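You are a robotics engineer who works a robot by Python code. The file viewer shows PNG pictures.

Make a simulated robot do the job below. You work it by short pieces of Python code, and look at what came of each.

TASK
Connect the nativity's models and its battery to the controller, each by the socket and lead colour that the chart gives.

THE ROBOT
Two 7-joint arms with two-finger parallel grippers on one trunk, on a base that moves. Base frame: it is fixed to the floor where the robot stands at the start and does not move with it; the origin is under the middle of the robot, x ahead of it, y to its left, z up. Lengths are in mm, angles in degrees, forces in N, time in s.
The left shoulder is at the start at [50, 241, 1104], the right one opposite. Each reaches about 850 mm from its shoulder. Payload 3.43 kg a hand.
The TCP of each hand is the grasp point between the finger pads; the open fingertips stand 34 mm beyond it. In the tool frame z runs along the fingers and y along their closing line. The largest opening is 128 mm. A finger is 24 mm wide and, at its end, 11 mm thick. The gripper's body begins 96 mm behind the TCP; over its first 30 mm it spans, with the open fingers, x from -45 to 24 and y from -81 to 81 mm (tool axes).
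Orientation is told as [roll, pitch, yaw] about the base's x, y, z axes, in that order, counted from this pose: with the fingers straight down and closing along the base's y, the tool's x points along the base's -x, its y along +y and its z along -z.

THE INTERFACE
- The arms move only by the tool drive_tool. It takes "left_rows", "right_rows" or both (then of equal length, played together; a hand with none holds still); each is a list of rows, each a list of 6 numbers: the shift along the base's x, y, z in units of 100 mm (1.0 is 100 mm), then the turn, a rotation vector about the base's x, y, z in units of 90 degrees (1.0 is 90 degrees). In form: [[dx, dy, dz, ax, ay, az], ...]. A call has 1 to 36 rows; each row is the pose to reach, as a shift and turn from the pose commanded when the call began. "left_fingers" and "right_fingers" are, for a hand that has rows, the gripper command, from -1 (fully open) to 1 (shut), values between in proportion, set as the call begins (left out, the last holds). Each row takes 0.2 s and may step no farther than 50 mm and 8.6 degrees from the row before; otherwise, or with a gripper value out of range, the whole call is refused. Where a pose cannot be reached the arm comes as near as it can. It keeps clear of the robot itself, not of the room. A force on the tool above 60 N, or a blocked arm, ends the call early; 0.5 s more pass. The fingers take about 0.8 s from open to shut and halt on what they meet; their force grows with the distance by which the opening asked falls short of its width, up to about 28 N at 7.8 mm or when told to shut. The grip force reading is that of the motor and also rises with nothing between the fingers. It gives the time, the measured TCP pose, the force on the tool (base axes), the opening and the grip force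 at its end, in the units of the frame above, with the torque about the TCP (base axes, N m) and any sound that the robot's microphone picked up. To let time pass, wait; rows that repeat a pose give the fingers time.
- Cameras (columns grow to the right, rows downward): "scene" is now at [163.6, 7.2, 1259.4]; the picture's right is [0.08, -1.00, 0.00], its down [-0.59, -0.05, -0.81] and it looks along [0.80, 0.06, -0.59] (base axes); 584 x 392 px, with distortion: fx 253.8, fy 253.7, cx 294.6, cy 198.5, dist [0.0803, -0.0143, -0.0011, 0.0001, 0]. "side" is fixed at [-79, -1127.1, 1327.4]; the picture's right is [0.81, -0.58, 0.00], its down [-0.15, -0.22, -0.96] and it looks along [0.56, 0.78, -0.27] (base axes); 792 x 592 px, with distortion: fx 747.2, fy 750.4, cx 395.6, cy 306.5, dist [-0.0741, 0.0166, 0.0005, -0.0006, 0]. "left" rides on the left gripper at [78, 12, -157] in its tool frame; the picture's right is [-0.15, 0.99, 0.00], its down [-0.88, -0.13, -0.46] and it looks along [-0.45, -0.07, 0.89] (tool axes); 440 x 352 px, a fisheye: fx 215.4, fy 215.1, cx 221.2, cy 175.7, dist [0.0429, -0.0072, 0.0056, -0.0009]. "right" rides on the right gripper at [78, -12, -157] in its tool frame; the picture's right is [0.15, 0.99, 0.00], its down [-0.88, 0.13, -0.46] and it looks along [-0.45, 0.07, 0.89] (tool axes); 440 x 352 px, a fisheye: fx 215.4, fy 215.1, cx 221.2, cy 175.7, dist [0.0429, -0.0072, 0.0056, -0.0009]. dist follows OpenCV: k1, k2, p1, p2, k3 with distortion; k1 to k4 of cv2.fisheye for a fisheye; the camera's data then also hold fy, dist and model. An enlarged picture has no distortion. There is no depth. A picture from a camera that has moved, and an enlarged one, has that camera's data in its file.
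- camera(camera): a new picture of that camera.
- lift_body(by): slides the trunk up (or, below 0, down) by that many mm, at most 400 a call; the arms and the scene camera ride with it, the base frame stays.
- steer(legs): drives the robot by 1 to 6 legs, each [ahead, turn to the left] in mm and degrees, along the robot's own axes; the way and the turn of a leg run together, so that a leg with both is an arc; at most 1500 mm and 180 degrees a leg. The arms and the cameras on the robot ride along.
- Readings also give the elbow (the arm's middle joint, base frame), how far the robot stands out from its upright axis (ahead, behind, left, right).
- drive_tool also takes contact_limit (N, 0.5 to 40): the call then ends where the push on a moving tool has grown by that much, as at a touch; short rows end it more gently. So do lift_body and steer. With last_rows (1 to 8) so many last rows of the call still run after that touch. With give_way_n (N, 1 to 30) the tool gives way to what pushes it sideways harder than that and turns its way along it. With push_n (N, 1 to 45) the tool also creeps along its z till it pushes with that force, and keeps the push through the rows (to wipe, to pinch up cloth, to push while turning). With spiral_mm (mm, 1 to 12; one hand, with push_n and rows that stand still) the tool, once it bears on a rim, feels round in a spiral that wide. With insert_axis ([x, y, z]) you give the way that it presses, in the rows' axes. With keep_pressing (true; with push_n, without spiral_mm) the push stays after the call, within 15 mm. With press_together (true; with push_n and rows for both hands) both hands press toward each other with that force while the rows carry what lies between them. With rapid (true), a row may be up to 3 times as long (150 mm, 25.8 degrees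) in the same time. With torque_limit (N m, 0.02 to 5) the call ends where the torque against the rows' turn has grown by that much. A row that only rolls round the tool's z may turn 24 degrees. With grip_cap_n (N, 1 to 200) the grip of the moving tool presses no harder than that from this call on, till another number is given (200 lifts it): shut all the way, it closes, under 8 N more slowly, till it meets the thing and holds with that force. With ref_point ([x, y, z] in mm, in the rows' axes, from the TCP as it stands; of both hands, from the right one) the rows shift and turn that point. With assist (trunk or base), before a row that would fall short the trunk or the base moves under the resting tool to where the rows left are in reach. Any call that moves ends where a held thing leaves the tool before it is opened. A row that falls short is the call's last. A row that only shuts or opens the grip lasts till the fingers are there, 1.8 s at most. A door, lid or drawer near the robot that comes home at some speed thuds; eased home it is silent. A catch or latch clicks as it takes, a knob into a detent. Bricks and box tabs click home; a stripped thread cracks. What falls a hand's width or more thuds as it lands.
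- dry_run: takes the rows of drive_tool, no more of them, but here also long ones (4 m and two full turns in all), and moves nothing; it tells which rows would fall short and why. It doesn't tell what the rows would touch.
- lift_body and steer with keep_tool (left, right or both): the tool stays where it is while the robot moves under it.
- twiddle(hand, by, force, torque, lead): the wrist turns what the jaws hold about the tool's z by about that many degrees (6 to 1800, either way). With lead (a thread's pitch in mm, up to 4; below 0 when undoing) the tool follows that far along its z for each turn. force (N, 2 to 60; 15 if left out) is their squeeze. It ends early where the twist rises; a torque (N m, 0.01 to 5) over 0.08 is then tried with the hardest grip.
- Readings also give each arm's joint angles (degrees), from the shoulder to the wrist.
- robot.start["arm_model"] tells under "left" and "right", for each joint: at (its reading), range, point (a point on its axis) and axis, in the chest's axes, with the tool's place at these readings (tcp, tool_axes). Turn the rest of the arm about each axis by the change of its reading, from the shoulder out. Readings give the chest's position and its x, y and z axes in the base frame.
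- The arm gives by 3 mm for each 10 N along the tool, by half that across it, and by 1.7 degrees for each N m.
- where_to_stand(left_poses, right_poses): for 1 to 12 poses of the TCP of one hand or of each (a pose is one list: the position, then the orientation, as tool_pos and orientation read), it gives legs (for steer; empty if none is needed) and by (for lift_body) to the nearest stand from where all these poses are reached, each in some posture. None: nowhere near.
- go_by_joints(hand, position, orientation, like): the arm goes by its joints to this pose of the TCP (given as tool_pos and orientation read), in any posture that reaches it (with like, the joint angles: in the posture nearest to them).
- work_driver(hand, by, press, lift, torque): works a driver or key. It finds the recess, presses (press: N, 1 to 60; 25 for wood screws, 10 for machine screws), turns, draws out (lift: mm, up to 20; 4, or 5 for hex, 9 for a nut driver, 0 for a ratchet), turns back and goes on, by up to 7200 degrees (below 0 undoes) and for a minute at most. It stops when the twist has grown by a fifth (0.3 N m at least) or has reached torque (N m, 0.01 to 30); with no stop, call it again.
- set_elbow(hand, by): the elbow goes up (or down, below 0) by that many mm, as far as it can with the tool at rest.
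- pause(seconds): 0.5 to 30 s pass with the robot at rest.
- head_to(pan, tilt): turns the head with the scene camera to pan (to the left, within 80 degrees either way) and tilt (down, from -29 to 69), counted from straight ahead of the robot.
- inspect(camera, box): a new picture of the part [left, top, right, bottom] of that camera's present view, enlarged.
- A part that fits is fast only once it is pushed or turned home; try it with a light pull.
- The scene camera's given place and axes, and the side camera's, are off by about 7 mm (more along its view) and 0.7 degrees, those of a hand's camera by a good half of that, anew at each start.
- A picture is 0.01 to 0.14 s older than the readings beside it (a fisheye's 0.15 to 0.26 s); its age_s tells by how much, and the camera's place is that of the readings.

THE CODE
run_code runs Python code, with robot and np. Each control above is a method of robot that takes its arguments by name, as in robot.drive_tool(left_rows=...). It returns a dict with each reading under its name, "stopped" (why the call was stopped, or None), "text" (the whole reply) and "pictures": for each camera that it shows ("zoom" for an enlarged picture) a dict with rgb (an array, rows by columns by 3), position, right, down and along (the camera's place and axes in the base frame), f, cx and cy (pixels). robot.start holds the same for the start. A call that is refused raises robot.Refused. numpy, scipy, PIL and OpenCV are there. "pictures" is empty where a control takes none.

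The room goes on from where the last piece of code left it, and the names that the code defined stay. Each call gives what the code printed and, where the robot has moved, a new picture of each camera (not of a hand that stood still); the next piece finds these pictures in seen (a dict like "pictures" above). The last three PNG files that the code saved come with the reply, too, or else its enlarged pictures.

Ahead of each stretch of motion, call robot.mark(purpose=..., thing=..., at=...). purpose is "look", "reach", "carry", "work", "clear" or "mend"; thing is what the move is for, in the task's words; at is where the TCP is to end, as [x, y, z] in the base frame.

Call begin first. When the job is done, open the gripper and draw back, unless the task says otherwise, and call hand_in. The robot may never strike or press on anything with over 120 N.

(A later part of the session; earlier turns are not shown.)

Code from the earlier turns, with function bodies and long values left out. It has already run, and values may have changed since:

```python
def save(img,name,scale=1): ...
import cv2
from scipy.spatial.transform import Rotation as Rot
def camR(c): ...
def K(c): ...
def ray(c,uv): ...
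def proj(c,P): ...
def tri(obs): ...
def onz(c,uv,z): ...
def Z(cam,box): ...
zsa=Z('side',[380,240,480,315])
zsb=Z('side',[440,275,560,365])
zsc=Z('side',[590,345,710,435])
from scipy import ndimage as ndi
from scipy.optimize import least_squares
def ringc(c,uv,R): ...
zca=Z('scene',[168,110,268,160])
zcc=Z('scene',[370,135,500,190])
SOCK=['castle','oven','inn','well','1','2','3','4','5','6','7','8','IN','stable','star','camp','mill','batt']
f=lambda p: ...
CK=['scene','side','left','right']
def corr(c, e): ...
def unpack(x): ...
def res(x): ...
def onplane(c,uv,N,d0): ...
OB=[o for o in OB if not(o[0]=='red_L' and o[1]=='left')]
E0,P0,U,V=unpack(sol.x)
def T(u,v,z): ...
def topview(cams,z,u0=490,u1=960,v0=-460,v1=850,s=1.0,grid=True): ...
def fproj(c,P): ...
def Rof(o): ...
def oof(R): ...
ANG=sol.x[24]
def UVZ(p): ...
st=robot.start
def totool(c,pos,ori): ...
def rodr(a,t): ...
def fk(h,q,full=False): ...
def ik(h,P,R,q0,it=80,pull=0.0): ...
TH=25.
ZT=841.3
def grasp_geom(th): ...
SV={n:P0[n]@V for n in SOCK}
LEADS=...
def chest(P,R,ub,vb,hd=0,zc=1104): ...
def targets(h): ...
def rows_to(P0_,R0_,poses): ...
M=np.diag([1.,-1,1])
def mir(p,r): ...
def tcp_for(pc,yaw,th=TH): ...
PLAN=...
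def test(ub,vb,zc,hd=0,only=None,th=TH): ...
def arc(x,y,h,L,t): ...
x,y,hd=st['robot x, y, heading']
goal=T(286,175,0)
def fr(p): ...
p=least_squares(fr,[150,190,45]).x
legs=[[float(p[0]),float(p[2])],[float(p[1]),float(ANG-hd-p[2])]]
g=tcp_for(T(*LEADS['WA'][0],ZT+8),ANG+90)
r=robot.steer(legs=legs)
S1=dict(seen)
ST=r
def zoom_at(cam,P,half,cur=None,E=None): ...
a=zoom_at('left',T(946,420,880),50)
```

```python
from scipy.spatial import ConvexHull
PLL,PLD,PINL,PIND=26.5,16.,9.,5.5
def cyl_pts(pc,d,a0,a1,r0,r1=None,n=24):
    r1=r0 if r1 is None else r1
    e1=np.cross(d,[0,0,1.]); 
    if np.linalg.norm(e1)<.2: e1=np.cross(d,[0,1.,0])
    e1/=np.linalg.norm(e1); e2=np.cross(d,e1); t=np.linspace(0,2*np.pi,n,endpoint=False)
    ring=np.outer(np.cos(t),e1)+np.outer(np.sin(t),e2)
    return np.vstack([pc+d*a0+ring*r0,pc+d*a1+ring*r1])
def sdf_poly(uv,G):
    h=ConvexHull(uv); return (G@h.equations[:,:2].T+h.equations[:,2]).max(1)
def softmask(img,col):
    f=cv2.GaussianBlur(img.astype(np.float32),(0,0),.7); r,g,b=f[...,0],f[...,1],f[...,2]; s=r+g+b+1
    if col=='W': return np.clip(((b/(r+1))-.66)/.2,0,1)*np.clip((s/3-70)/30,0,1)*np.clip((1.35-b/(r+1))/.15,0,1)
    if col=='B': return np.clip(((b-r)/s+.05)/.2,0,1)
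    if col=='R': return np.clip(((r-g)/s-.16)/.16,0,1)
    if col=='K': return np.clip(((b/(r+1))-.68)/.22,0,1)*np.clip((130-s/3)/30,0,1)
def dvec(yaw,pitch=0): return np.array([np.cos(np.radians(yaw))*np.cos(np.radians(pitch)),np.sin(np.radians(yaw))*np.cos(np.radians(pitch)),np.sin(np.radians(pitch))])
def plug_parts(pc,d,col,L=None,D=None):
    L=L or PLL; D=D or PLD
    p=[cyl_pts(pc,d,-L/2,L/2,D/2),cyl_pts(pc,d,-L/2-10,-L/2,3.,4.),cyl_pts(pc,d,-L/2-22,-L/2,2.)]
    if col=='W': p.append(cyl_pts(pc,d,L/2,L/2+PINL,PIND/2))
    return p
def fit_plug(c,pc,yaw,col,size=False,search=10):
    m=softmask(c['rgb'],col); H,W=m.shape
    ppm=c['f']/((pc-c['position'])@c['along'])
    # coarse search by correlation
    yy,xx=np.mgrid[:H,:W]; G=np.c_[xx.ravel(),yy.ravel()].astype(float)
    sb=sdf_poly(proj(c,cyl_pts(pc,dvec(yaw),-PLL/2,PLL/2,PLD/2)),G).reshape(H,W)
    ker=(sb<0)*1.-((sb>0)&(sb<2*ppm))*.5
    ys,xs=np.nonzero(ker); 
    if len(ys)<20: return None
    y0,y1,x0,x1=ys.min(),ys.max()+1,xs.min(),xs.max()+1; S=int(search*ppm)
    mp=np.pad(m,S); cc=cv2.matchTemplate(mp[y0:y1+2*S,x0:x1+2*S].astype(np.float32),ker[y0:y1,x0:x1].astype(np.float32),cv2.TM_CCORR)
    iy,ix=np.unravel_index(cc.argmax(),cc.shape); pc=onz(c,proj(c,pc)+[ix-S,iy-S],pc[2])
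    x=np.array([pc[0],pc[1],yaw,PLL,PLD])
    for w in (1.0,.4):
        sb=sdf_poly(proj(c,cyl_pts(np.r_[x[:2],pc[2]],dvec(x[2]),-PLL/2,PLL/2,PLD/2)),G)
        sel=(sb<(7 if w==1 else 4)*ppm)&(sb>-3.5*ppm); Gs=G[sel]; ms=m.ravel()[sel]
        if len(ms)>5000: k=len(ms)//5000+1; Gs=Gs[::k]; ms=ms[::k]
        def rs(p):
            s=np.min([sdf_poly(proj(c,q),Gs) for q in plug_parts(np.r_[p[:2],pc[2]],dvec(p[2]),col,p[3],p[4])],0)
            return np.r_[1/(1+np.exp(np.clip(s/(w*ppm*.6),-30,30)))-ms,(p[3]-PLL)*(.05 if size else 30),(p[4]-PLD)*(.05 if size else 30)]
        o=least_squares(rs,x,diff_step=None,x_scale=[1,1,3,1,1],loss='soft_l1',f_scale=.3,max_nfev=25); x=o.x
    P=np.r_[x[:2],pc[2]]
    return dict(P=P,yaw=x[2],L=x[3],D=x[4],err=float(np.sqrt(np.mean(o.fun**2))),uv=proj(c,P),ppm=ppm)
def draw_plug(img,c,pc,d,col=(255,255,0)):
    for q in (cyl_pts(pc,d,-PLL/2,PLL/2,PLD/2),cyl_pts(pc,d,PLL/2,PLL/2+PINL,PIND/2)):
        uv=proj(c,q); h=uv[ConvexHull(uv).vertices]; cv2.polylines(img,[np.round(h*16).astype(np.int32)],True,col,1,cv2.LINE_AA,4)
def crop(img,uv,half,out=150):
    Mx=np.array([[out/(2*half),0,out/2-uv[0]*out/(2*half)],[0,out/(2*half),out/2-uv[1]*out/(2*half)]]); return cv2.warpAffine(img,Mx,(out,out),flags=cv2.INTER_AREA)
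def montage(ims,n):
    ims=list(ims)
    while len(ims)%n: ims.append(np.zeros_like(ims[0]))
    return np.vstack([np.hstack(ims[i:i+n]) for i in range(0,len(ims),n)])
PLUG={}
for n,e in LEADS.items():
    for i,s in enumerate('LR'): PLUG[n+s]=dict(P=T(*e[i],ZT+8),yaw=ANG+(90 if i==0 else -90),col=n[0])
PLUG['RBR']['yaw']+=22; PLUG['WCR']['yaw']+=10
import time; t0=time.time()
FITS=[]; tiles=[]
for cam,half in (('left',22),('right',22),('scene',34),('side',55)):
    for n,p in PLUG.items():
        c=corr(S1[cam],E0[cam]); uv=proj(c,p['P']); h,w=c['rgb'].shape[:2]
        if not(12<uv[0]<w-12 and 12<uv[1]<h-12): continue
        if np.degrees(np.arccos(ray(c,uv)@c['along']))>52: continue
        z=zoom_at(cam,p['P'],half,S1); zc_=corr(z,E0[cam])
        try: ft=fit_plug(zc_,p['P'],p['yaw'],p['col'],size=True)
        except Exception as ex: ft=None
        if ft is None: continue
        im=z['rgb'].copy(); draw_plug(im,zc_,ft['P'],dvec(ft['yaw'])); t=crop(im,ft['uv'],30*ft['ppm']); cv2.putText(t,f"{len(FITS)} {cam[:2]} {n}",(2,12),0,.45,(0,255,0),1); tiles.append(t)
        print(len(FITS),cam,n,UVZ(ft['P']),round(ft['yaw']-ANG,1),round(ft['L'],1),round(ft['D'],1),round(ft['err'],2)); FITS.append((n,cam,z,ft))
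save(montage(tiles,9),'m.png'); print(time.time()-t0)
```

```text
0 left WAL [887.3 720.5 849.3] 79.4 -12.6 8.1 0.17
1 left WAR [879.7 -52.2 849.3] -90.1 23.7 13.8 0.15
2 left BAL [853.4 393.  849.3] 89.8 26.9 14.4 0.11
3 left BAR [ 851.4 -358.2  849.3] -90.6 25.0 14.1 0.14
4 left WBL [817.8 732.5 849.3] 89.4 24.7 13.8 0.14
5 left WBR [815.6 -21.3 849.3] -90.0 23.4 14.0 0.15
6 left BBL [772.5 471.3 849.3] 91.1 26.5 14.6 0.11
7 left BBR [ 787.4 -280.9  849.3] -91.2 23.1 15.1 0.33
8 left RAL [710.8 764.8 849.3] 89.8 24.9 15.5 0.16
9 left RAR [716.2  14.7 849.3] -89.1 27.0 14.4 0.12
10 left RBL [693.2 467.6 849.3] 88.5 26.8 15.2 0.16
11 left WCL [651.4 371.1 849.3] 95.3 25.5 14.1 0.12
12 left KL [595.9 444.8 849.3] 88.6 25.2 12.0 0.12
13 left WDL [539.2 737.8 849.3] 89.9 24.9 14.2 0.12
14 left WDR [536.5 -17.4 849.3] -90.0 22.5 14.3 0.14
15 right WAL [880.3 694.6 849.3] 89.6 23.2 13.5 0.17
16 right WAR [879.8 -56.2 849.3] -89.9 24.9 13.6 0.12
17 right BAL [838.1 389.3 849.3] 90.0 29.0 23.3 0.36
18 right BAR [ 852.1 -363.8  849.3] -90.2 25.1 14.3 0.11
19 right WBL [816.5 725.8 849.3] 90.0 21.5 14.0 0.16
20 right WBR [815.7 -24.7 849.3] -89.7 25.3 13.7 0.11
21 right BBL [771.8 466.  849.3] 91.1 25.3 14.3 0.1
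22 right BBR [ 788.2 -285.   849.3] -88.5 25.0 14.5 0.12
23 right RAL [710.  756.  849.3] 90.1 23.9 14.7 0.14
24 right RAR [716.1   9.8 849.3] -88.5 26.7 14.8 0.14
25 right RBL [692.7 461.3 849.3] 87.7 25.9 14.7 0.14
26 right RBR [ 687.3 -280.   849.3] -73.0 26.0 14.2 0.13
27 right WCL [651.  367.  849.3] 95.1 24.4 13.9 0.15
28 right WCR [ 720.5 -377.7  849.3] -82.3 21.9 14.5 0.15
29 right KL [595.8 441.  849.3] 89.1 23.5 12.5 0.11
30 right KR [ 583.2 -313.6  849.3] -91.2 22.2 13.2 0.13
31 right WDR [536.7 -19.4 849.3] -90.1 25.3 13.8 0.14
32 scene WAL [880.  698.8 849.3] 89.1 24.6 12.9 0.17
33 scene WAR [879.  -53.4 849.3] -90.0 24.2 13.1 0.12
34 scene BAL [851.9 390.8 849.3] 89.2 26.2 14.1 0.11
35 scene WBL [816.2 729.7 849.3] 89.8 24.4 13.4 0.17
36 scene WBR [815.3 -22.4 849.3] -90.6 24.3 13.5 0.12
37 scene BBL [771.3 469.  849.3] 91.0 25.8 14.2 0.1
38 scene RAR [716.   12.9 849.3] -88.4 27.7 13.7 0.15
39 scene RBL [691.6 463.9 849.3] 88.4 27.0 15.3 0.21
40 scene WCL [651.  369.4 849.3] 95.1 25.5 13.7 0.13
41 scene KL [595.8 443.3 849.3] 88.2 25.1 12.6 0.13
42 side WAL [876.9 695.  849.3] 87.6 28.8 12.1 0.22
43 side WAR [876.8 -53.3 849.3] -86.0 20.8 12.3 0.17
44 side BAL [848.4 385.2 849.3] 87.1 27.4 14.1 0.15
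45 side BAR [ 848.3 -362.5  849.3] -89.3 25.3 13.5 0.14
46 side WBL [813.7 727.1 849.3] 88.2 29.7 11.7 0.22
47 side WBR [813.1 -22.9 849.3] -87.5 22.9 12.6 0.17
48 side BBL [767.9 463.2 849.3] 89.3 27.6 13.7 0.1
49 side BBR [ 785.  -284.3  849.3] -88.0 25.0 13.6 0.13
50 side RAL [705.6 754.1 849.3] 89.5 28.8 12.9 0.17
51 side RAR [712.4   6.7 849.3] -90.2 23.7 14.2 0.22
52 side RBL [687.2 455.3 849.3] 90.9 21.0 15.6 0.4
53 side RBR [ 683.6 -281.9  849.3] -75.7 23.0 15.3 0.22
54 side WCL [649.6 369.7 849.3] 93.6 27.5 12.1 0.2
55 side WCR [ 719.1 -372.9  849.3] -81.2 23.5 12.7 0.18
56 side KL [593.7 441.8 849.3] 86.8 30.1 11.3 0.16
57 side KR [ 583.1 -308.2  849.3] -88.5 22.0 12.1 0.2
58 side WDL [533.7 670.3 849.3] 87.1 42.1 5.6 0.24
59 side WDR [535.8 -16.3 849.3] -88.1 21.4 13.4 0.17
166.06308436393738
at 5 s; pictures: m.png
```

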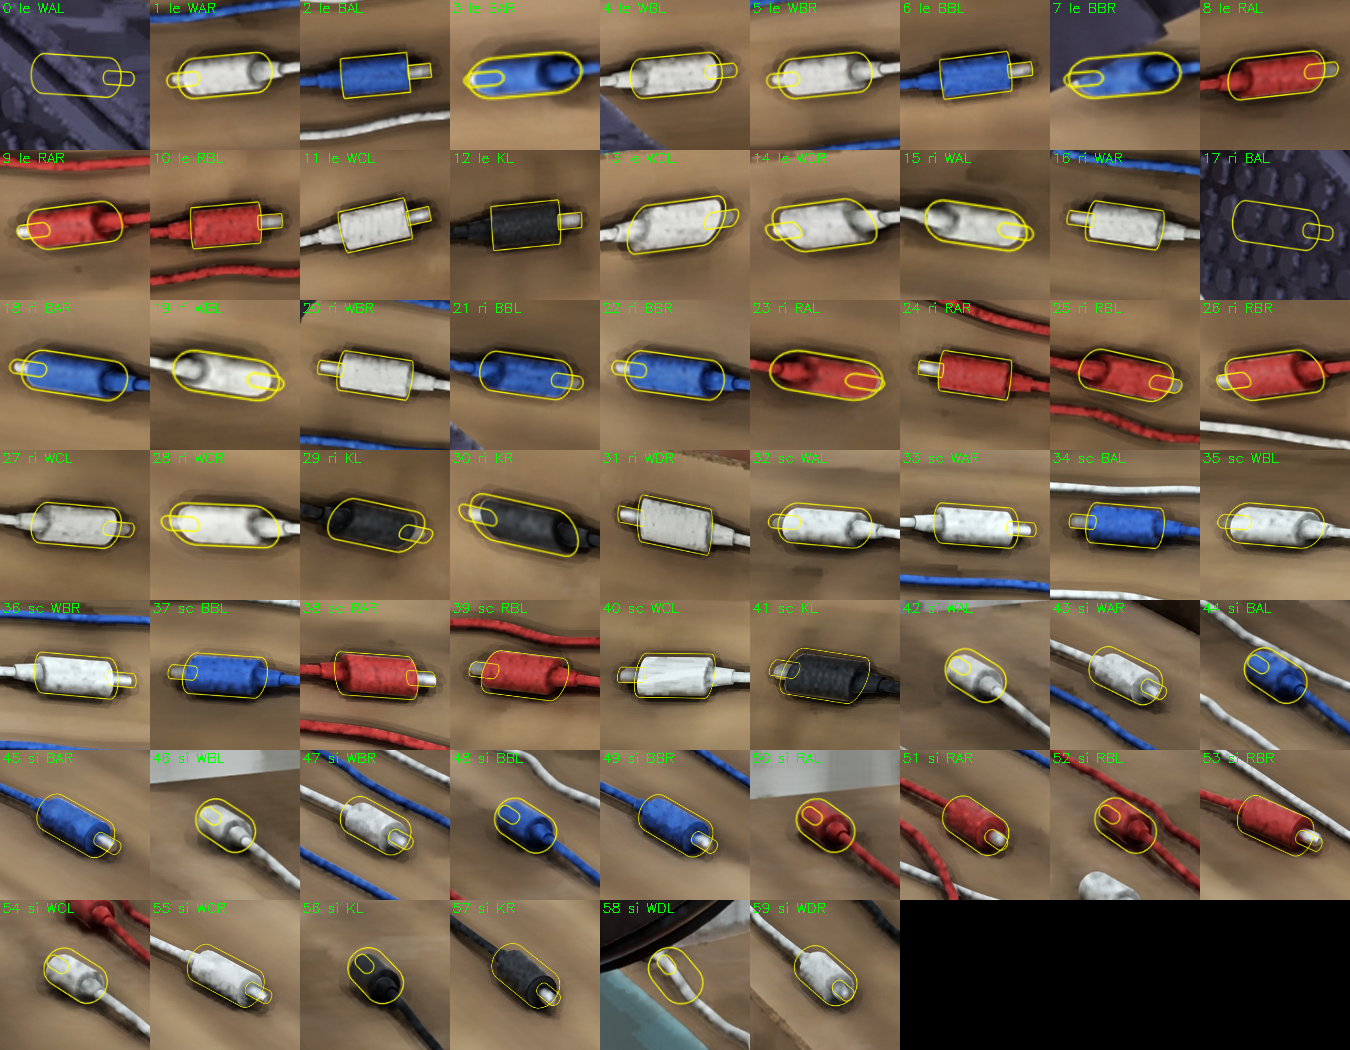

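```python
PLL,PLD,PINL,PIND=26.,14.2,9.,5.
def strip(c): return {k:v for k,v in c.items() if k!='rgb'}
def shot(c): return tuple(np.round(np.r_[c['position'],np.array(c['along'])*1000],1))
OBS=[(n,k,strip(c),uv,s) for n,k,c,uv,s in OB if n in SOCK]
old={'w_front_L':'WDL','blk_L':'KL','w3_L':'WCL','red_L':'RAL','w_front_R':'WDR','blk_R':'KR','w3_R':'WCR','red_R':'RBR','blue_R':'BBR'}
OBS+=[(old[n],k,strip(c),uv,s*1.3) for n,k,c,uv,s in OB if n in old and k!='side']
for i,(n,cam,z,ft) in enumerate(FITS):
    if i in (0,7,17,58,52,51): continue
    OBS.append((n,cam,strip(z),ft['uv'],(0.6 if cam=='side' or n[0]=='K' else .4)*ft['ppm']))
SP={n:P0[n].copy() for n in SOCK}; E=dict(E0)
def ring_fit(z,zc_,P):
    # fit the white ring (outer edge) in the plane of the face; returns the pixel of its centre
    s=5; a=np.arange(-18,18.01,1/s); A,B=np.meshgrid(a,a)
    pts=P+A.reshape(-1,1)*(-V)+B.reshape(-1,1)*np.array([0,0,-1.])
    uv=proj(zc_,pts).reshape(len(a),len(a),2).astype(np.float32)
    im=cv2.remap(z['rgb'],uv[...,0],uv[...,1],cv2.INTER_LINEAR,borderValue=(0,0,0)); g=im.astype(np.float32).mean(2)
    k=np.arange(-12.5,12.51,1/s); r=np.hypot(*np.meshgrid(k,k)); ker=((r>6)&(r<10.3))*1./((r>6)&(r<10.3)).sum()-((r>11.3)&(r<12.5))*.6/((r>11.3)&(r<12.5)).sum()-(r<4.5)*.4/(r<4.5).sum()
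    cc=cv2.matchTemplate(np.pad(g,3*s,mode='edge'),ker.astype(np.float32),cv2.TM_CCORR); iy,ix=np.unravel_index(cc.argmax(),cc.shape)
    cx=ix+len(k)//2-3*s; cy=iy+len(k)//2-3*s
    th=np.linspace(0,2*np.pi,48,endpoint=False); rr=np.arange(8,14,.1)
    c0=np.array([cx,cy],float)
    for it in range(2):
        prof=ndi.map_coordinates(g,[c0[1]+np.outer(np.sin(th),rr)*s,c0[0]+np.outer(np.cos(th),rr)*s],order=1,mode='nearest')
        gr=-ndi.gaussian_filter1d(prof,3,axis=1,order=1); j=gr.argmax(1); w=gr.max(1); ok=(w>.4*np.percentile(w,75))&(j>0)&(j<len(rr)-1)
        e=np.c_[np.cos(th)*rr[j],np.sin(th)*rr[j]][ok]
        o=least_squares(lambda p:np.r_[np.hypot(*(e-p[:2]).T)-p[2]],[0,0,10.8],loss='cauchy',f_scale=.2); c0=c0+o.x[:2]*s
    off=c0/s-18; Pc=P-V*off[0]-np.array([0,0,off[1]])
    good=int((np.abs(o.fun)<.4).sum())
    im=im.copy(); cv2.circle(im,tuple(np.round(c0*16).astype(int)),int(o.x[2]*s*16),(255,0,0),1,cv2.LINE_AA,4)
    return dict(uv=proj(zc_,Pc),P=Pc,r=o.x[2],good=good,score=float(cc.max()),im=cv2.resize(im,(120,120),interpolation=cv2.INTER_AREA),ppm=zc_['f']/((P-zc_['position'])@zc_['along']))
def look_socks(cam,names,half,cur=None,add=True,tiles=None,mingood=36):
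    out={}; cur=cur or seen
    for n in names:
        c=corr(cur[cam],E[cam]); uv=proj(c,SP[n]); h,w=c['rgb'].shape[:2]
        if not(10<uv[0]<w-10 and 10<uv[1]<h-10) or np.degrees(np.arccos(ray(c,uv)@c['along']))>55: continue
        z=zoom_at(cam,SP[n],half,cur,E); zc_=corr(z,E[cam]); 
        try: f_=ring_fit(z,zc_,SP[n])
        except Exception as ex: continue
        ok=f_['good']>=mingood and 9.5<f_['r']<12.5 and f_['score']>25
        if tiles is not None:
            t=f_['im']; cv2.putText(t,f"{cam[:2]} {n} {'ok' if ok else 'NO'}",(2,12),0,.4,(0,255,0),1); tiles.append(t)
        print(cam,n,'dV,dZ',(UVZ(f_['P'])-UVZ(SP[n]))[1:].round(1),'r',round(f_['r'],2),f_['good'],round(f_['score']),ok)
        if ok:
            out[n]=f_
            if add: OBS.append((n,cam,strip(z),f_['uv'],.2*f_['ppm']))
    return out
tiles=[]
look_socks('scene',SOCK,34,S1,tiles=tiles); look_socks('left',SOCK,22,S1,tiles=tiles)
save(montage(tiles,9),'m.png')
```

```text
scene castle dV,dZ [-1.2  2.8] r 10.41 48 123 True
scene oven dV,dZ [-1.   2.7] r 10.44 48 106 True
scene inn dV,dZ [-0.6  2.6] r 10.41 48 121 True
scene well dV,dZ [-0.3  2.5] r 10.43 48 123 True
scene 1 dV,dZ [-0.1  2.5] r 10.42 48 122 True
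scene 2 dV,dZ [-0.1  2.4] r 10.42 48 128 True
scene 3 dV,dZ [0.  2.4] r 10.43 48 126 True
scene 4 dV,dZ [0.2 2.4] r 10.44 48 128 True
scene 5 dV,dZ [0.3 2.3] r 10.42 48 124 True
scene 6 dV,dZ [0.5 2.3] r 10.41 48 135 True
scene 7 dV,dZ [0.6 2.3] r 10.44 48 141 True
scene 8 dV,dZ [-1.2 -0. ] r 10.4 11 15 False
scene IN dV,dZ [0.9 2.2] r 10.43 48 137 True
scene stable dV,dZ [1.  2.2] r 10.45 48 125 True
scene star dV,dZ [1.2 2.1] r 10.41 48 120 True
scene camp dV,dZ [1.4 2. ] r 10.43 48 131 True
scene mill dV,dZ [-6.5 -2.9] r 9.3 14 5 False
scene batt dV,dZ [2.  1.9] r 10.43 47 119 True
left castle dV,dZ [0.5 6.1] r 10.4 48 109 True
left oven dV,dZ [1.2 5.8] r 10.4 47 102 True
left inn dV,dZ [1.8 5.5] r 10.4 48 112 True
left well dV,dZ [2.3 5.3] r 10.42 48 109 True
left 1 dV,dZ [2.6 5.2] r 10.46 48 121 True
left 2 dV,dZ [2.7 4.9] r 10.44 48 127 True
left 3 dV,dZ [2.9 4.8] r 10.43 48 115 True
left 4 dV,dZ [3.1 4.8] r 10.42 48 114 True
left 5 dV,dZ [3.1 4.6] r 10.45 48 114 True
left 6 dV,dZ [3.3 4.6] r 10.46 47 131 True
left 7 dV,dZ [3.5 4.5] r 10.44 48 133 True
left 8 dV,dZ [-8.   0.8] r 9.67 18 7 False
left IN dV,dZ [3.6 9.9] r 10.29 14 7 False
left stable dV,dZ [-6.1  2.7] r 10.85 12 9 False
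left star dV,dZ [3.4 3.6] r 10.44 31 97 False
left camp dV,dZ [3.4 3.4] r 10.51 43 120 True
left mill dV,dZ [3.3 3.2] r 10.58 44 108 True
left batt dV,dZ [3.1 2.8] r 10.72 38 100 True
at 5 s; pictures: m.png
```

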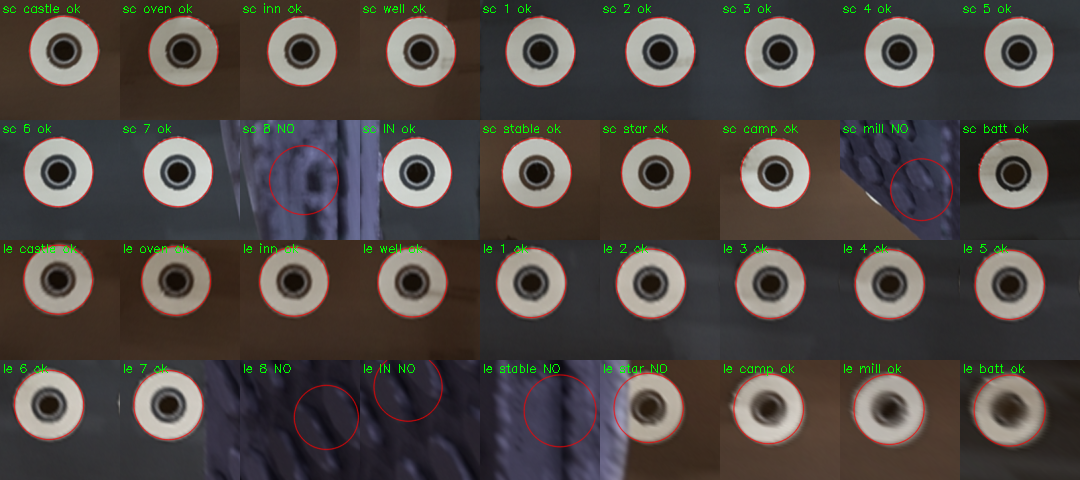

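```python
PN=list(PLUG.keys())
EXTRA=[]   # extra residual functions
def bundle(verbose=True):
    global E,SP,U,V,ANG,ZP,ZS,D0,BA
    pn=sorted({o[0] for o in OBS if o[0] not in SOCK})
    groups={}
    for n,k,c,uv,s in OBS: groups.setdefault((k,shot(c)),[]).append((n,c,uv,s))
    gk=list(groups); mov=[g for g in gk if g[0]!='side']
    G=[]
    for g in gk:
        L=groups[g]; c=L[0][1]; R=camR(c)
        rays=np.array([R@ray(cc,uv) for n,cc,uv,s in L]); sg=np.array([s/cc['f'] for n,cc,uv,s in L])
        G.append((g,np.array(c['position']),R,[l[0] for l in L],rays[:,:2]/rays[:,2:],sg))
    ns=len(SOCK); i_s=28; i_p=i_s+2*ns; i_m=i_p+2*len(pn)
    def up(x):
        Ee={k:x[6*i:6*i+6] for i,k in enumerate(CK)}; ang,d0,zs,zp=x[24:28]
        u=np.array([np.cos(np.radians(ang)),np.sin(np.radians(ang)),0]); v=np.array([-u[1],u[0],0])
        P={n:u*(d0+x[i_s+ns+i])+v*x[i_s+i]+[0,0,zs] for i,n in enumerate(SOCK)}
        for i,n in enumerate(pn): P[n]=np.array([x[i_p+2*i],x[i_p+2*i+1],zp])
        return Ee,P,u,v
    def rs(x):
        Ee,P,u,v=up(x); r=[]
        for g,pos,R,names,nn,sg in G:
            e=Ee[g[0]]+(x[i_m+6*mov.index(g):][:6] if g in mov else 0)
            R2=Rot.from_rotvec(np.radians(e[3:])).as_matrix()@R
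            q=(np.array([P[n] for n in names])-(pos+R.T@e[:3]))@R2.T
            r.append(((q[:,:2]/q[:,2:]-nn)/sg[:,None]).ravel())
        for k in CK:
            sp,sa=(4.,.4) if k in('scene','side') else (2.3,.25)
            r.append(Ee[k][:3]/[sp,sp,sp*1.5]); r.append(Ee[k][3:]/sa)
        r.append(x[i_s+ns:i_p]/.3); r.append((x[i_m:].reshape(-1,6)/[.5,.5,.5,.06,.06,.06]).ravel())
        for fn in EXTRA: r.append(np.atleast_1d(fn(Ee,P,u,v,x)))
        return np.concatenate(r)
    x0=np.r_[np.concatenate([E[k] for k in CK]),ANG,SP['5']@U,SP['5'][2],PLUG['KL']['P'][2],[SP[n]@V for n in SOCK],np.zeros(ns),np.concatenate([PLUG[n.split('#')[0]]['P'][:2] for n in pn]),np.zeros(6*len(mov))]
    o=least_squares(rs,x0,loss='soft_l1',f_scale=2,max_nfev=30)
    E,P,U,V=up(o.x); ANG,D0,ZS,ZP=o.x[24:28]; SP={n:P[n] for n in SOCK}; sd_=np.sqrt(np.diag(np.linalg.inv(o.jac.T@o.jac)))
    BA=dict(P=P,o=o,sd=sd_)
    if verbose:
        print('rms',round(np.sqrt(np.mean(o.fun**2)),2),'ang,d0,zs,zp',o.x[24:28].round(2).tolist(),'sd',sd_[24:28].round(2).tolist(),'sdV',sd_[i_s+8].round(2))
        for i,k in enumerate(CK): print(k,np.round(E[k],2).tolist(),sd_[6*i:6*i+6].round(2).tolist())
        print({n:round(SP[n]@V,1) for n in SOCK})
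    return P
P=bundle()
for n in PN:
    PLUG[n]['P']=P[n]; ys=[ft['yaw'] for i,(m,cam,z,ft) in enumerate(FITS) if m==n and cam!='side' and i not in(0,7,17)]; PLUG[n]['yaw']=float(np.median(ys))
    print(n,UVZ(P[n]),round(PLUG[n]['yaw']-ANG,1))
print([round(onplane(corr(c,E[k]),uv,U,D0)[2],1) for c,k,uv in [(zsa,'side',(78,377)),(zsb,'side',(64,288)),(zsb,'side',(538,528)),(zsc,'side',(328,470)),(zsc,'side',(348,480)),(zca,'scene',(72,259)),(zca,'scene',(553,320)),(zcc,'scene',(402,277))]])
```

```text
rms 0.55 ang,d0,zs,zp [-10.16, 950.02, 881.22, 848.61] sd [0.1, 1.93, 2.13, 2.11] sdV 1.89
scene [-1.42, -2.93, -6.04, -0.49, -0.54, 0.11] [1.6, 1.85, 2.14, 0.09, 0.09, 0.07]
side [-2.76, 1.69, -5.95, -0.34, 0.26, 0.29] [2.53, 2.12, 3.05, 0.04, 0.1, 0.07]
left [0.11, -1.02, 1.73, 0.1, 0.09, 0.13] [1.71, 1.73, 2.19, 0.1, 0.07, 0.1]
right [-1.16, 1.39, 0.91, -0.02, 0.12, -0.04] [1.53, 1.65, 2.11, 0.12, 0.09, 0.1]
{'castle': np.float64(646.7), 'oven': np.float64(561.7), 'inn': np.float64(476.7), 'well': np.float64(391.7), '1': np.float64(329.7), '2': np.float64(297.7), '3': np.float64(265.7), '4': np.float64(233.7), '5': np.float64(201.7), '6': np.float64(169.7), '7': np.float64(137.6), '8': np.float64(105.6), 'IN': np.float64(73.6), 'stable': np.float64(11.5), 'star': np.float64(-73.3), 'camp': np.float64(-158.4), 'mill': np.float64(-243.5), 'batt': np.float64(-332.4)}
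WAL [882.1 703.1 848.6] 89.5
WAR [881.6 -53.  848.6] -89.9
BAL [854.2 393.6 848.6] 89.6
BAR [ 854.2 -360.7  848.6] -90.3
WBL [817.7 734.  848.6] 89.9
WBR [817.3 -21.8 848.6] -89.9
BBL [772.9 471.9 848.6] 91.2
BBR [ 790.  -282.5  848.6] -88.4
RAL [710.3 765.4 848.6] 90.0
RAR [717.5  13.5 848.6] -88.4
RBL [693.2 467.3 848.6] 88.6
RBR [ 689.  -278.   848.6] -72.9
WCL [651.6 371.6 848.6] 95.2
WCR [ 722.  -374.7  848.6] -82.2
KL [596.  445.6 848.6] 88.7
KR [ 584.4 -310.5  848.6] -91.1
WDL [538.6 738.  848.6] 90.0
WDR [537.4 -17.3 848.6] -89.9
[np.float64(842.6), np.float64(842.7), np.float64(844.0), np.float64(843.0), np.float64(843.1), np.float64(842.7), np.float64(841.6), np.float64(841.8)]
at 5 s; pictures: none, as the robot has not moved
```

```python
ZT=ZP-7.1
def grasp_off(th=None,clear=1.5):
    hc,ff=grasp_geom(TH if th is None else th); return ff+3.5-PLL/2, hc-clear+7.1
def tcp_for(pc,yaw,th=None):
    th=TH if th is None else th; fc,ha=grasp_off(th)
    return pc-dvec(yaw)*fc-[0,0,ha],Rof([0,-th,yaw])
def tochest(P,R,st=None):
    st=st or ST; A=np.array(st['chest axes']); return A@(P-st['chest position']),A@R
def fromchest(p,st=None):
    st=st or ST; return np.array(st['chest axes']).T@p+st['chest position']
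for nm,(P_,R_) in {'castle':tcp_for(SP['castle']-U*13,ANG),'castle-40':tcp_for(SP['castle']-U*53,ANG),'oven':tcp_for(SP['oven']-U*13,ANG),'IN':tcp_for(SP['IN']-U*13,ANG),'KL':tcp_for(PLUG['KL']['P'],ANG+90),'WCL':tcp_for(PLUG['WCL']['P'],ANG+95)}.items():
    p,r_=tochest(P_,R_); seenq=set()
    for q3 in range(-140,-10,20):
        q,e=ik('left',p,r_,[90+(-q3-90)*.6,35,q3,70,-110,80,-150 if 'L' not in nm else -30])
        if e<.5: print(nm,q.round(),fk('left',q,True)[2][3].round())
q0=np.array(ST['left_joint angles'])
Pw,Rw=tcp_for(T(740,610,1030),ANG+60)
p,r_=tochest(Pw,Rw)
for like in ([90,30,-90,70,-110,80,-80],[90,30,-90,70,70,-80,100]):
    q,e=ik('left',p,r_,like); print(q.round(),e)
    print(np.array([np.r_[UVZ(fromchest(fk('left',q0+(q-q0)*t)[0])),UVZ(fromchest(fk('left',q0+(q-q0)*t,True)[2][3]))] for t in np.linspace(0,1,7)]).round())
```

```text
castle-40 [ 114.   58. -123.   75.  -80.   57. -168.] [218. 495.  62.]
castle-40 [ 105.   60. -109.   75.  -87.   62. -167.] [216. 501.  37.]
castle-40 [  94.   61.  -92.   75.  -94.   67. -167.] [216. 503.  10.]
castle-40 [  82.   60.  -74.   75. -101.   73. -168.] [218. 502. -18.]
castle-40 [  72.   58.  -57.   75. -109.   79. -170.] [223. 495. -46.]
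oven [ 109.   47. -119.   72.  -82.   57. -157.] [266. 454.  66.]
oven [ 102.   49. -106.   72.  -90.   62. -157.] [265. 461.  40.]
oven [  93.   50.  -91.   72.  -98.   68. -157.] [266. 464.  12.]
oven [  84.   49.  -76.   72. -106.   75. -159.] [268. 462. -19.]
oven [  75.   47.  -60.   72. -114.   81. -161.] [271. 454. -48.]
oven [  69.   43.  -48.   72. -122.   86. -164.] [275. 442. -74.]
oven [  64.   39.  -38.   72. -128.   90. -167.] [279. 429. -94.]
KL [ 122.   35. -126.  132.  -82.   86.   -5.] [280. 405. 130.]
KL [ 111.   40. -115.  132.  -86.   96.   -4.] [286. 425.  83.]
KL [  99.   43. -102.  132.  -91.  106.   -4.] [288. 438.  32.]
KL [ 90.  44. -93. 132. -93. 113.  -4.] [288. 441.  -1.]
KL [ 90.  44. -93. 132. -93. 113.  -4.] [288. 441.  -1.]
KL [ 90.  44. -93. 132. -93. 113.  -4.] [288. 441.  -1.]
KL [ 90.  44. -93. 132. -93. 113.  -4.] [288. 441.  -1.]
WCL [ 115.   20. -119.  112.  -76.   89.   -4.] [324. 333. 115.]
WCL [ 106.   24. -110.  112.  -82.   98.   -3.] [331. 350.  74.]
WCL [ 96.  26. -98. 112. -88. 108.  -2.] [335. 361.  26.]
WCL [ 90.  27. -92. 112. -92. 113.  -2.] [336. 363.  -1.]
WCL [ 90.  27. -92. 112. -92. 113.  -2.] [336. 363.  -1.]
WCL [ 90.  27. -92. 112. -92. 113.  -2.] [336. 363.  -1.]
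WCL [ 90.  27. -92. 112. -92. 113.  -2.] [336. 363.  -1.]
[114.  62. -88. 105. -99. 113. -86.] 0.0935755487198297
[[ 660.  407. 1182.  437.  592. 1339.]
 [ 634.  569. 1202.  340.  650. 1314.]
 [ 590.  676. 1157.  282.  695. 1245.]
 [ 587.  708. 1078.  284.  723. 1165.]
 [ 629.  681. 1021.  336.  731. 1113.]
 [ 686.  632. 1014.  409.  720. 1115.]
 [ 732.  596. 1060.  465.  691. 1170.]]
[ 114.   62.  -88.  105.   81. -113.   94.] 0.09407378094904192
[[ 660.  407. 1182.  437.  592. 1339.]
 [ 712.  415. 1285.  340.  650. 1314.]
 [ 740.  548. 1424.  282.  695. 1245.]
 [ 757.  744. 1417.  284.  723. 1165.]
 [ 818.  798. 1256.  336.  731. 1113.]
 [ 834.  684. 1104.  409.  720. 1115.]
 [ 732.  596. 1060.  465.  691. 1171.]]
at 5 s; pictures: none, as the robot has not moved
```

```python
Pw,Rw=tcp_for(T(790,680,975),ANG+80)
p,r_=tochest(Pw,Rw)
q,e=ik('left',p,r_,[110,45,-115,70,-90,80,-60]); print(q.round(),e)
print(np.array([np.r_[UVZ(fromchest(fk('left',q0+(q-q0)*t)[0])),UVZ(fromchest(fk('left',q0+(q-q0)*t,True)[2][3]))] for t in np.linspace(0,1,7)]).round())
L=lambda a:[float(x) for x in a]
robot.mark(purpose='reach',thing='left plug of the white lead for CASTLE',at=L(tcp_for(PLUG['WAL']['P'],PLUG['WAL']['yaw'])[0]))
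try:
    ST=robot.go_by_joints(hand='left',position=L(Pw),orientation=L(oof(Rw)),like=L(q)); print(ST['text'])
except robot.Refused as ex: print('refused',ex)
print(Pw,oof(Rw))
```

```text
[ 124.   54. -119.   84.  -95.   97.  -79.] 0.007957244448213096
[[ 660.  407. 1182.  437.  592. 1339.]
 [ 645.  593. 1200.  334.  656. 1308.]
 [ 607.  714. 1130.  281.  703. 1227.]
 [ 620.  736. 1019.  298.  728. 1143.]
 [ 678.  690.  945.  366.  729. 1101.]
 [ 741.  648.  937.  445.  707. 1125.]
 [ 787.  664. 1005.  487.  667. 1206.]]
time: 11.0
left_tool_pos: [892.7, 514.7, 1005.8]
left_orientation: [0.3, -24.8, 69.6]
left_ft_force: [0.4, -0.2, 0.4]
left_moment: [0.02, 0.03, -0.03]
left_opening: 128.2
left_gripper_force: 0.0
left_joint angles: [122.4, 54.3, -116.7, 83.4, -96.2, 98.1, -79.0]
left_elbow: [600.3, 573.8, 1198.4]
right_tool_pos: [651.0, -27.2, 1144.4]
right_orientation: [0.1, 0.0, -8.4]
right_ft_force: [0.6, -0.7, -0.3]
right_moment: [0.02, 0.02, 0.0]
right_opening: 128.0
right_gripper_force: 0.0
right_joint angles: [118.0, 26.7, -71.9, 96.2, 121.3, -115.3, 80.9]
right_elbow: [553.8, -276.7, 1242.6]
trunk travel left (down, up): [-275.0, 126.0]
robot x, y, heading: [310.1, 125.4, -8.1]
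stands out: [599.0, 280.0, 550.0, 430.0]
chest position: [311.2, 126.5, 1103.3]
chest axes: [[0.9894, -0.1454, 0.0], [0.1454, 0.9894, -0.0001], [0.0, 0.0001, 1.0]]
head pan, tilt: [4.4, 36.4]
[ 892.1  515.2 1005.3] [ -0.  -25.   69.8]
at 11 s; pictures: scene, left, side
```

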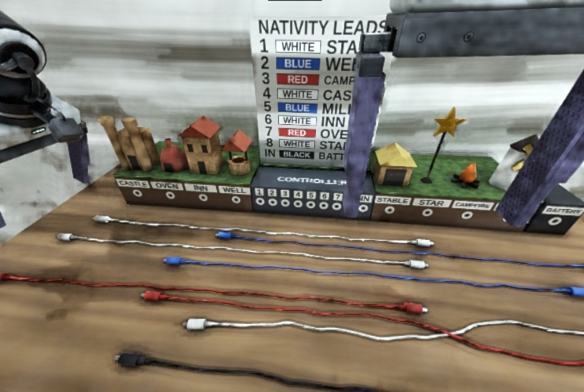

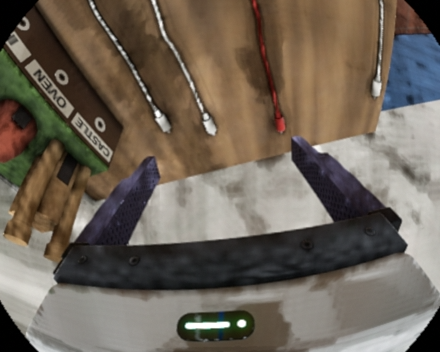

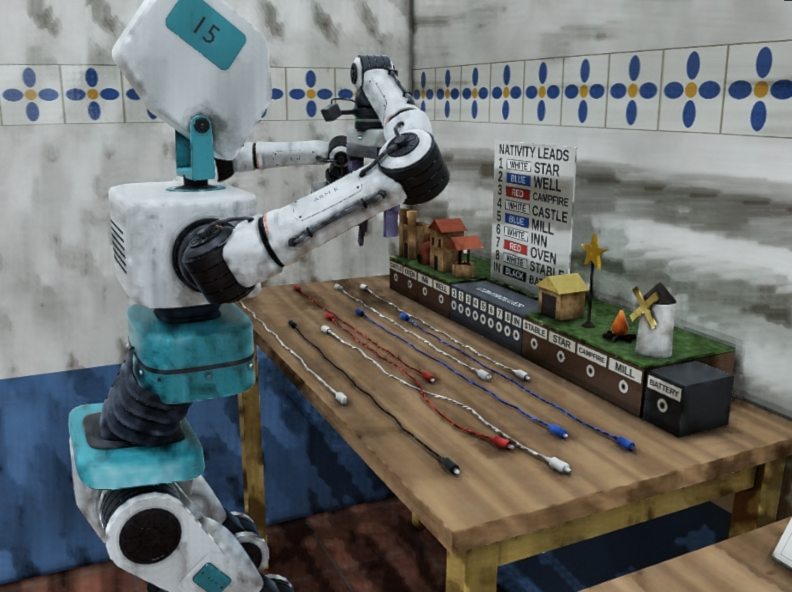

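```python
def look_plug(cam,n,half=None,add=True,tiles=None,cur=None,search=8,key=None):
    cur=cur or seen; p=PLUG[n]; c=corr(cur[cam],E[cam])
    dist=np.linalg.norm(p['P']-c['position']); half=half or max(int(c['rgb'].shape[1]/12),int(38*c['f']/dist))
    z=zoom_at(cam,p['P'],half,cur,E); zc_=corr(z,E[cam]); ft=fit_plug(zc_,p['P'],p['yaw'],p['col'],search=search)
    if ft is None: print('no fit',n); return None
    print(cam,n,UVZ(ft['P']),'d',UVZ(ft['P']-p['P']),'yaw',round(ft['yaw']-ANG,1),'err',round(ft['err'],2))
    if tiles is not None:
        im=z['rgb'].copy(); draw_plug(im,zc_,ft['P'],dvec(ft['yaw'])); t=crop(im,ft['uv'],36*ft['ppm'],300); cv2.putText(t,f"{cam} {n}",(2,14),0,.5,(0,255,0),1); tiles.append(t)
    ft['z']=z
    if add: OBS.append((key or n,cam,strip(z),ft['uv'],.4*ft['ppm']))
    return ft
tiles=[]
for n in ('WAL','WBL','RAL','WDL'): look_plug('left',n,tiles=tiles)
look_socks('left',['castle','oven'],36)
save(montage(tiles,4),'m.png'); P=bundle()
for n in PN: PLUG[n]['P']=P[n]
ZT=ZP-7.1
CMD={'left':(Pw,Rw),'right':(np.array(ST['right_tool_pos']),Rof(ST['right_orientation']))}
def test(dU=0,only=None,th=None):
  for ld,a,b in PLAN:
    if only and ld not in only: continue
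    for h,sfx,s in (('left','L',a),('right','R',b)):
        pl=PLUG[ld+sfx]; g=tcp_for(pl['P'],pl['yaw'],th); k=tcp_for(SP[s]-U*13,ANG,th)
        seq=[tcp_for(T(800,177+(241 if sfx=='L' else -241),950),ANG,th),(g[0]+[0,0,60],g[1]),g,(g[0]+[0,0,80],g[1]),(k[0]-U*40,k[1]),k]
        seq=[(P_-dvec(-8.1)*dU,R_) for P_,R_ in seq]
        t=robot.dry_run(**{h+'_rows':rows_to(*CMD[h],seq)})['text']
        if 'every row' not in t: print(dU,th,ld,h,s,t[27:170])
test(0,th=25); print(); test(25,th=25); print(); test(0,th=30)
```

```text
left WAL [883.4 700.  848.6] d [ 1.3 -3.1  0. ] yaw 89.6 err 0.15
left WBL [818.9 731.3 848.6] d [ 1.2 -2.7  0. ] yaw 89.9 err 0.15
left RAL [712.2 763.9 848.6] d [ 1.9 -1.5  0. ] yaw 90.1 err 0.1
left WDL [537.9 736.9 848.6] d [-0.7 -1.1  0. ] yaw 90.6 err 0.59
left castle dV,dZ [-4.   2.9] r 10.42 48 103 True
left oven dV,dZ [-3.5  2.6] r 10.46 48 88 True
rms 0.58 ang,d0,zs,zp [-10.24, 950.52, 881.86, 849.28] sd [0.08, 1.2, 1.96, 1.95] sdV 1.16
scene [-1.34, -3.64, -4.41, -0.51, -0.61, 0.07] [1.07, 1.84, 1.26, 0.09, 0.08, 0.06]
side [-3.67, 1.11, -3.36, -0.34, 0.18, 0.27] [2.46, 2.02, 2.8, 0.04, 0.08, 0.07]
left [-0.25, -0.58, 3.34, 0.17, 0.1, 0.1] [0.86, 1.3, 1.51, 0.08, 0.06, 0.08]
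right [-1.2, 2.57, 1.74, -0.03, 0.17, -0.1] [1.17, 1.48, 1.64, 0.12, 0.08, 0.09]
{'castle': np.float64(646.3), 'oven': np.float64(561.4), 'inn': np.float64(476.7), 'well': np.float64(391.8), '1': np.float64(330.0), '2': np.float64(298.0), '3': np.float64(266.1), '4': np.float64(234.1), '5': np.float64(202.2), '6': np.float64(170.2), '7': np.float64(138.3), '8': np.float64(106.3), 'IN': np.float64(74.3), 'stable': np.float64(12.4), 'star': np.float64(-72.3), 'camp': np.float64(-157.2), 'mill': np.float64(-242.1), 'batt': np.float64(-330.9)}
0 25 BB right 2 : row 6 (row 6: the arm would meet the robot's body; short by 10.0 mm and 0.0 degrees; no clear posture reaches the last pose from here; it doe
0 25 K left IN  row 5, 6 (row 5: the arm would meet the other arm; short by 275.0 mm and 53.0 degrees; no clear posture reaches the last pose from here; it do

25 25 WD right stable : row 2, 3, 4 (row 2: the arm would meet the robot's body; short by 4.0 mm and 1.0 degrees; another posture of the arm reaches the last pose; w
25 25 K left IN  row 5, 6 (row 5: the arm would meet the other arm; short by 276.0 mm and 53.0 degrees; no clear posture reaches the last pose from here; it do

0 30 K left IN  row 5, 6 (row 5: the arm would meet the other arm; short by 299.0 mm and 58.0 degrees; no clear posture reaches the last pose from here; it do
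0 30 K right batt : row 2, 4 (row 2: joint 6 at its end (1 is at the shoulder); short by 23.0 mm and 7.0 degrees; another posture of the arm reaches the last pos
at 11 s; pictures: scene, side, m.png
```

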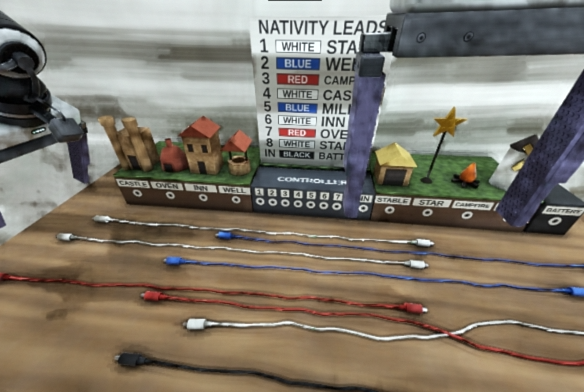

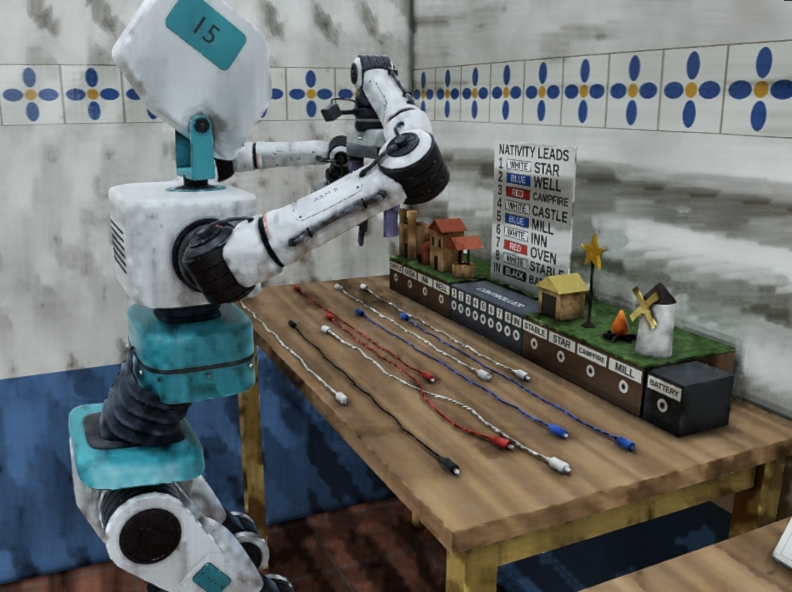

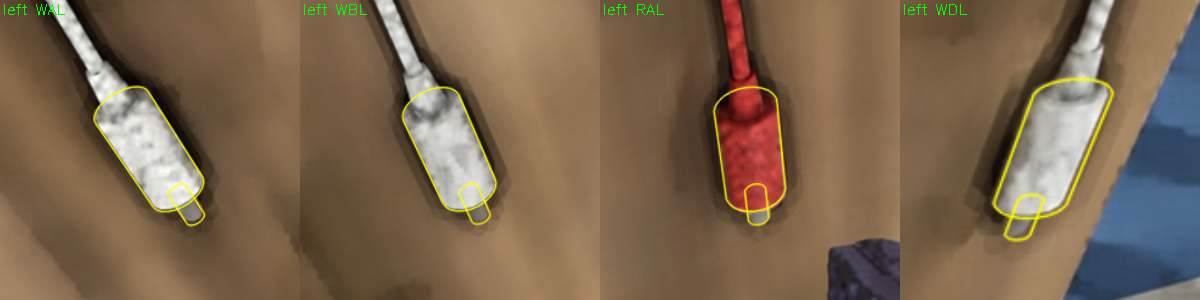

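```python
from scipy.interpolate import CubicSpline,PchipInterpolator
from scipy.spatial.transform import Slerp
def cur(h): return np.array(ST[h+'_tool_pos'],float),Rof(ST[h+'_orientation'])
def fing(o): return float(np.clip(1-o/64.,-1,1))
def dense(p0,R0_,wps,n=400):
    Ps=np.array([p0]+[w[0] for w in wps]); Rs=Rot.from_matrix([R0_]+[w[1] for w in wps])
    seg=np.maximum(np.linalg.norm(np.diff(Ps,axis=0),axis=1),[np.degrees((Rs[i+1]*Rs[i].inv()).magnitude())*3 for i in range(len(wps))])+1e-3
    t=np.r_[0,np.cumsum(seg)]; tt=np.linspace(0,t[-1],n)
    Q=np.c_[Ps@U,Ps@V,Ps[:,2]]
    eu=np.unwrap(np.array([oof(R) for R in Rs.as_matrix()]),period=360,axis=0)
    if len(wps)>1: Qd=PchipInterpolator(t,Q)(tt); ed=PchipInterpolator(t,eu)(tt)
    else: Qd=Q[0]+np.outer(tt/t[-1],Q[1]-Q[0]); ed=eu[0]+np.outer(tt/t[-1],eu[1]-eu[0])
    return Qd[:,:1]*U+Qd[:,1:2]*V+Qd[:,2:]*[0,0,1.],ed
def plan(paths,vmax=42,wmax=7.5,nmin=2):
    D={}
    for h,w in paths.items():
        Pd,ed=dense(*cur(h),w); Rd=Rot.from_euler('xyz',ed,degrees=True)
        c=np.maximum(np.linalg.norm(np.diff(Pd,axis=0),axis=1)/vmax,np.degrees((Rd[1:]*Rd[:-1].inv()).magnitude())/wmax)+1e-9
        D[h]=(Pd,ed,np.r_[0,np.cumsum(c)])
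    tot=max(d[2][-1] for d in D.values())
    n=max(nmin,int(np.ceil(tot+2)) if tot>1.5 else int(np.ceil(tot+1)))
    v=np.ones(n)
    if n>=5: v[0]=.4;v[1]=.8;v[-1]=.25;v[-2]=.65
    elif n>=2: v[0]=.7;v[-1]=.45
    s=np.cumsum(v)/v.sum(); out={}
    for h,(Pd,ed,c) in D.items():
        ii=np.interp(s*c[-1],c,np.arange(len(c)))
        poses=[(np.array([np.interp(i,np.arange(len(c)),Pd[:,k]) for k in range(3)]),Rof([np.interp(i,np.arange(len(c)),ed[:,k]) for k in range(3)])) for i in ii]
        out[h+'_rows']=[L(r_) for r_ in rows_to(*cur(h),poses)]
    return out
def brief(r,hands=('left','right')):
    print('t',r['time'],'stopped:',r['stopped'])
    known=set(robot.start.keys())
    for k,v in r.items():
        if k not in known: print('  ',k,':',v)
    for h in hands:
        o=np.array(r[h+'_orientation'],float); o[2]-=ANG; F=np.array(r[h+'_ft_force'],float)
        print('  ',h,'UVZ',UVZ(np.array(r[h+'_tool_pos'])),'ori',o,'F',UVZ(F),'M',np.round(UVZ(np.array(r[h+'_moment'])),2).tolist(),'open',r[h+'_opening'],r[h+'_gripper_force'],'q',np.round(r[h+'_joint angles']).astype(int).tolist())
def go(paths,fingers={},vmax=42,wmax=7.5,nmin=2,check=True,**kw):
    global ST
    rows=plan(paths,vmax,wmax,nmin)
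    if check:
        t=robot.dry_run(**rows)['text']
        if 'every row' not in t: print('DRY:',t); raise RuntimeError('dry run fails')
    ST=robot.drive_tool(**rows,**{h+'_fingers':(fing(o)) for h,o in fingers.items()},**kw); brief(ST,list(paths))
    for h,w in paths.items(): print('   ',h,'miss',UVZ(cur(h)[0]-w[-1][0]),round(np.degrees(Rot.from_matrix(cur(h)[1]@w[-1][1].T).magnitude()),1))
    return ST
def up(pose,dz): return pose[0]+[0,0,dz],pose[1]
THH={'left':28.,'right':25.}
gL=tcp_for(PLUG['WAL']['P'],PLUG['WAL']['yaw'],THH['left']); gR=tcp_for(PLUG['WAR']['P'],PLUG['WAR']['yaw'],THH['right'])
robot.mark(purpose='reach',thing='both plugs of the white lead for CASTLE and socket 4',at=L(gR[0]))
go({'left':[up(gL,40)],'right':[tcp_for(T(820,-30,985),ANG-70),up(gR,40)]},{'left':28,'right':28})
```

```text
t 14.6 stopped: None
   left joints allow a turn about the tool's z of : [90.0, -250.0]
   right joints allow a turn about the tool's z of : [40.0, -300.0]
   left UVZ [882.8 684.7 919.1] ori [ -0.2 -28.2  89.5] F [ 0.7 -0.8 -0.1] M [0.02, 0.02, -0.01] open 27.9 0.0 q [103, 34, -117, 47, -96, 87, -81]
   right UVZ [883.2 -36.7 919.7] ori [  0.1 -25.3 -89.8] F [0.5 0.3 0.2] M [-0.02, 0.03, -0.02] open 27.8 0.1 q [104, 15, -114, 57, 94, -97, 129]
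    left miss [ 0.5 -0.5 -0.2] 0.3
    right miss [ 1.1 -0.5  0.1] 0.3
at 15 s; pictures: scene, right, left, side
```

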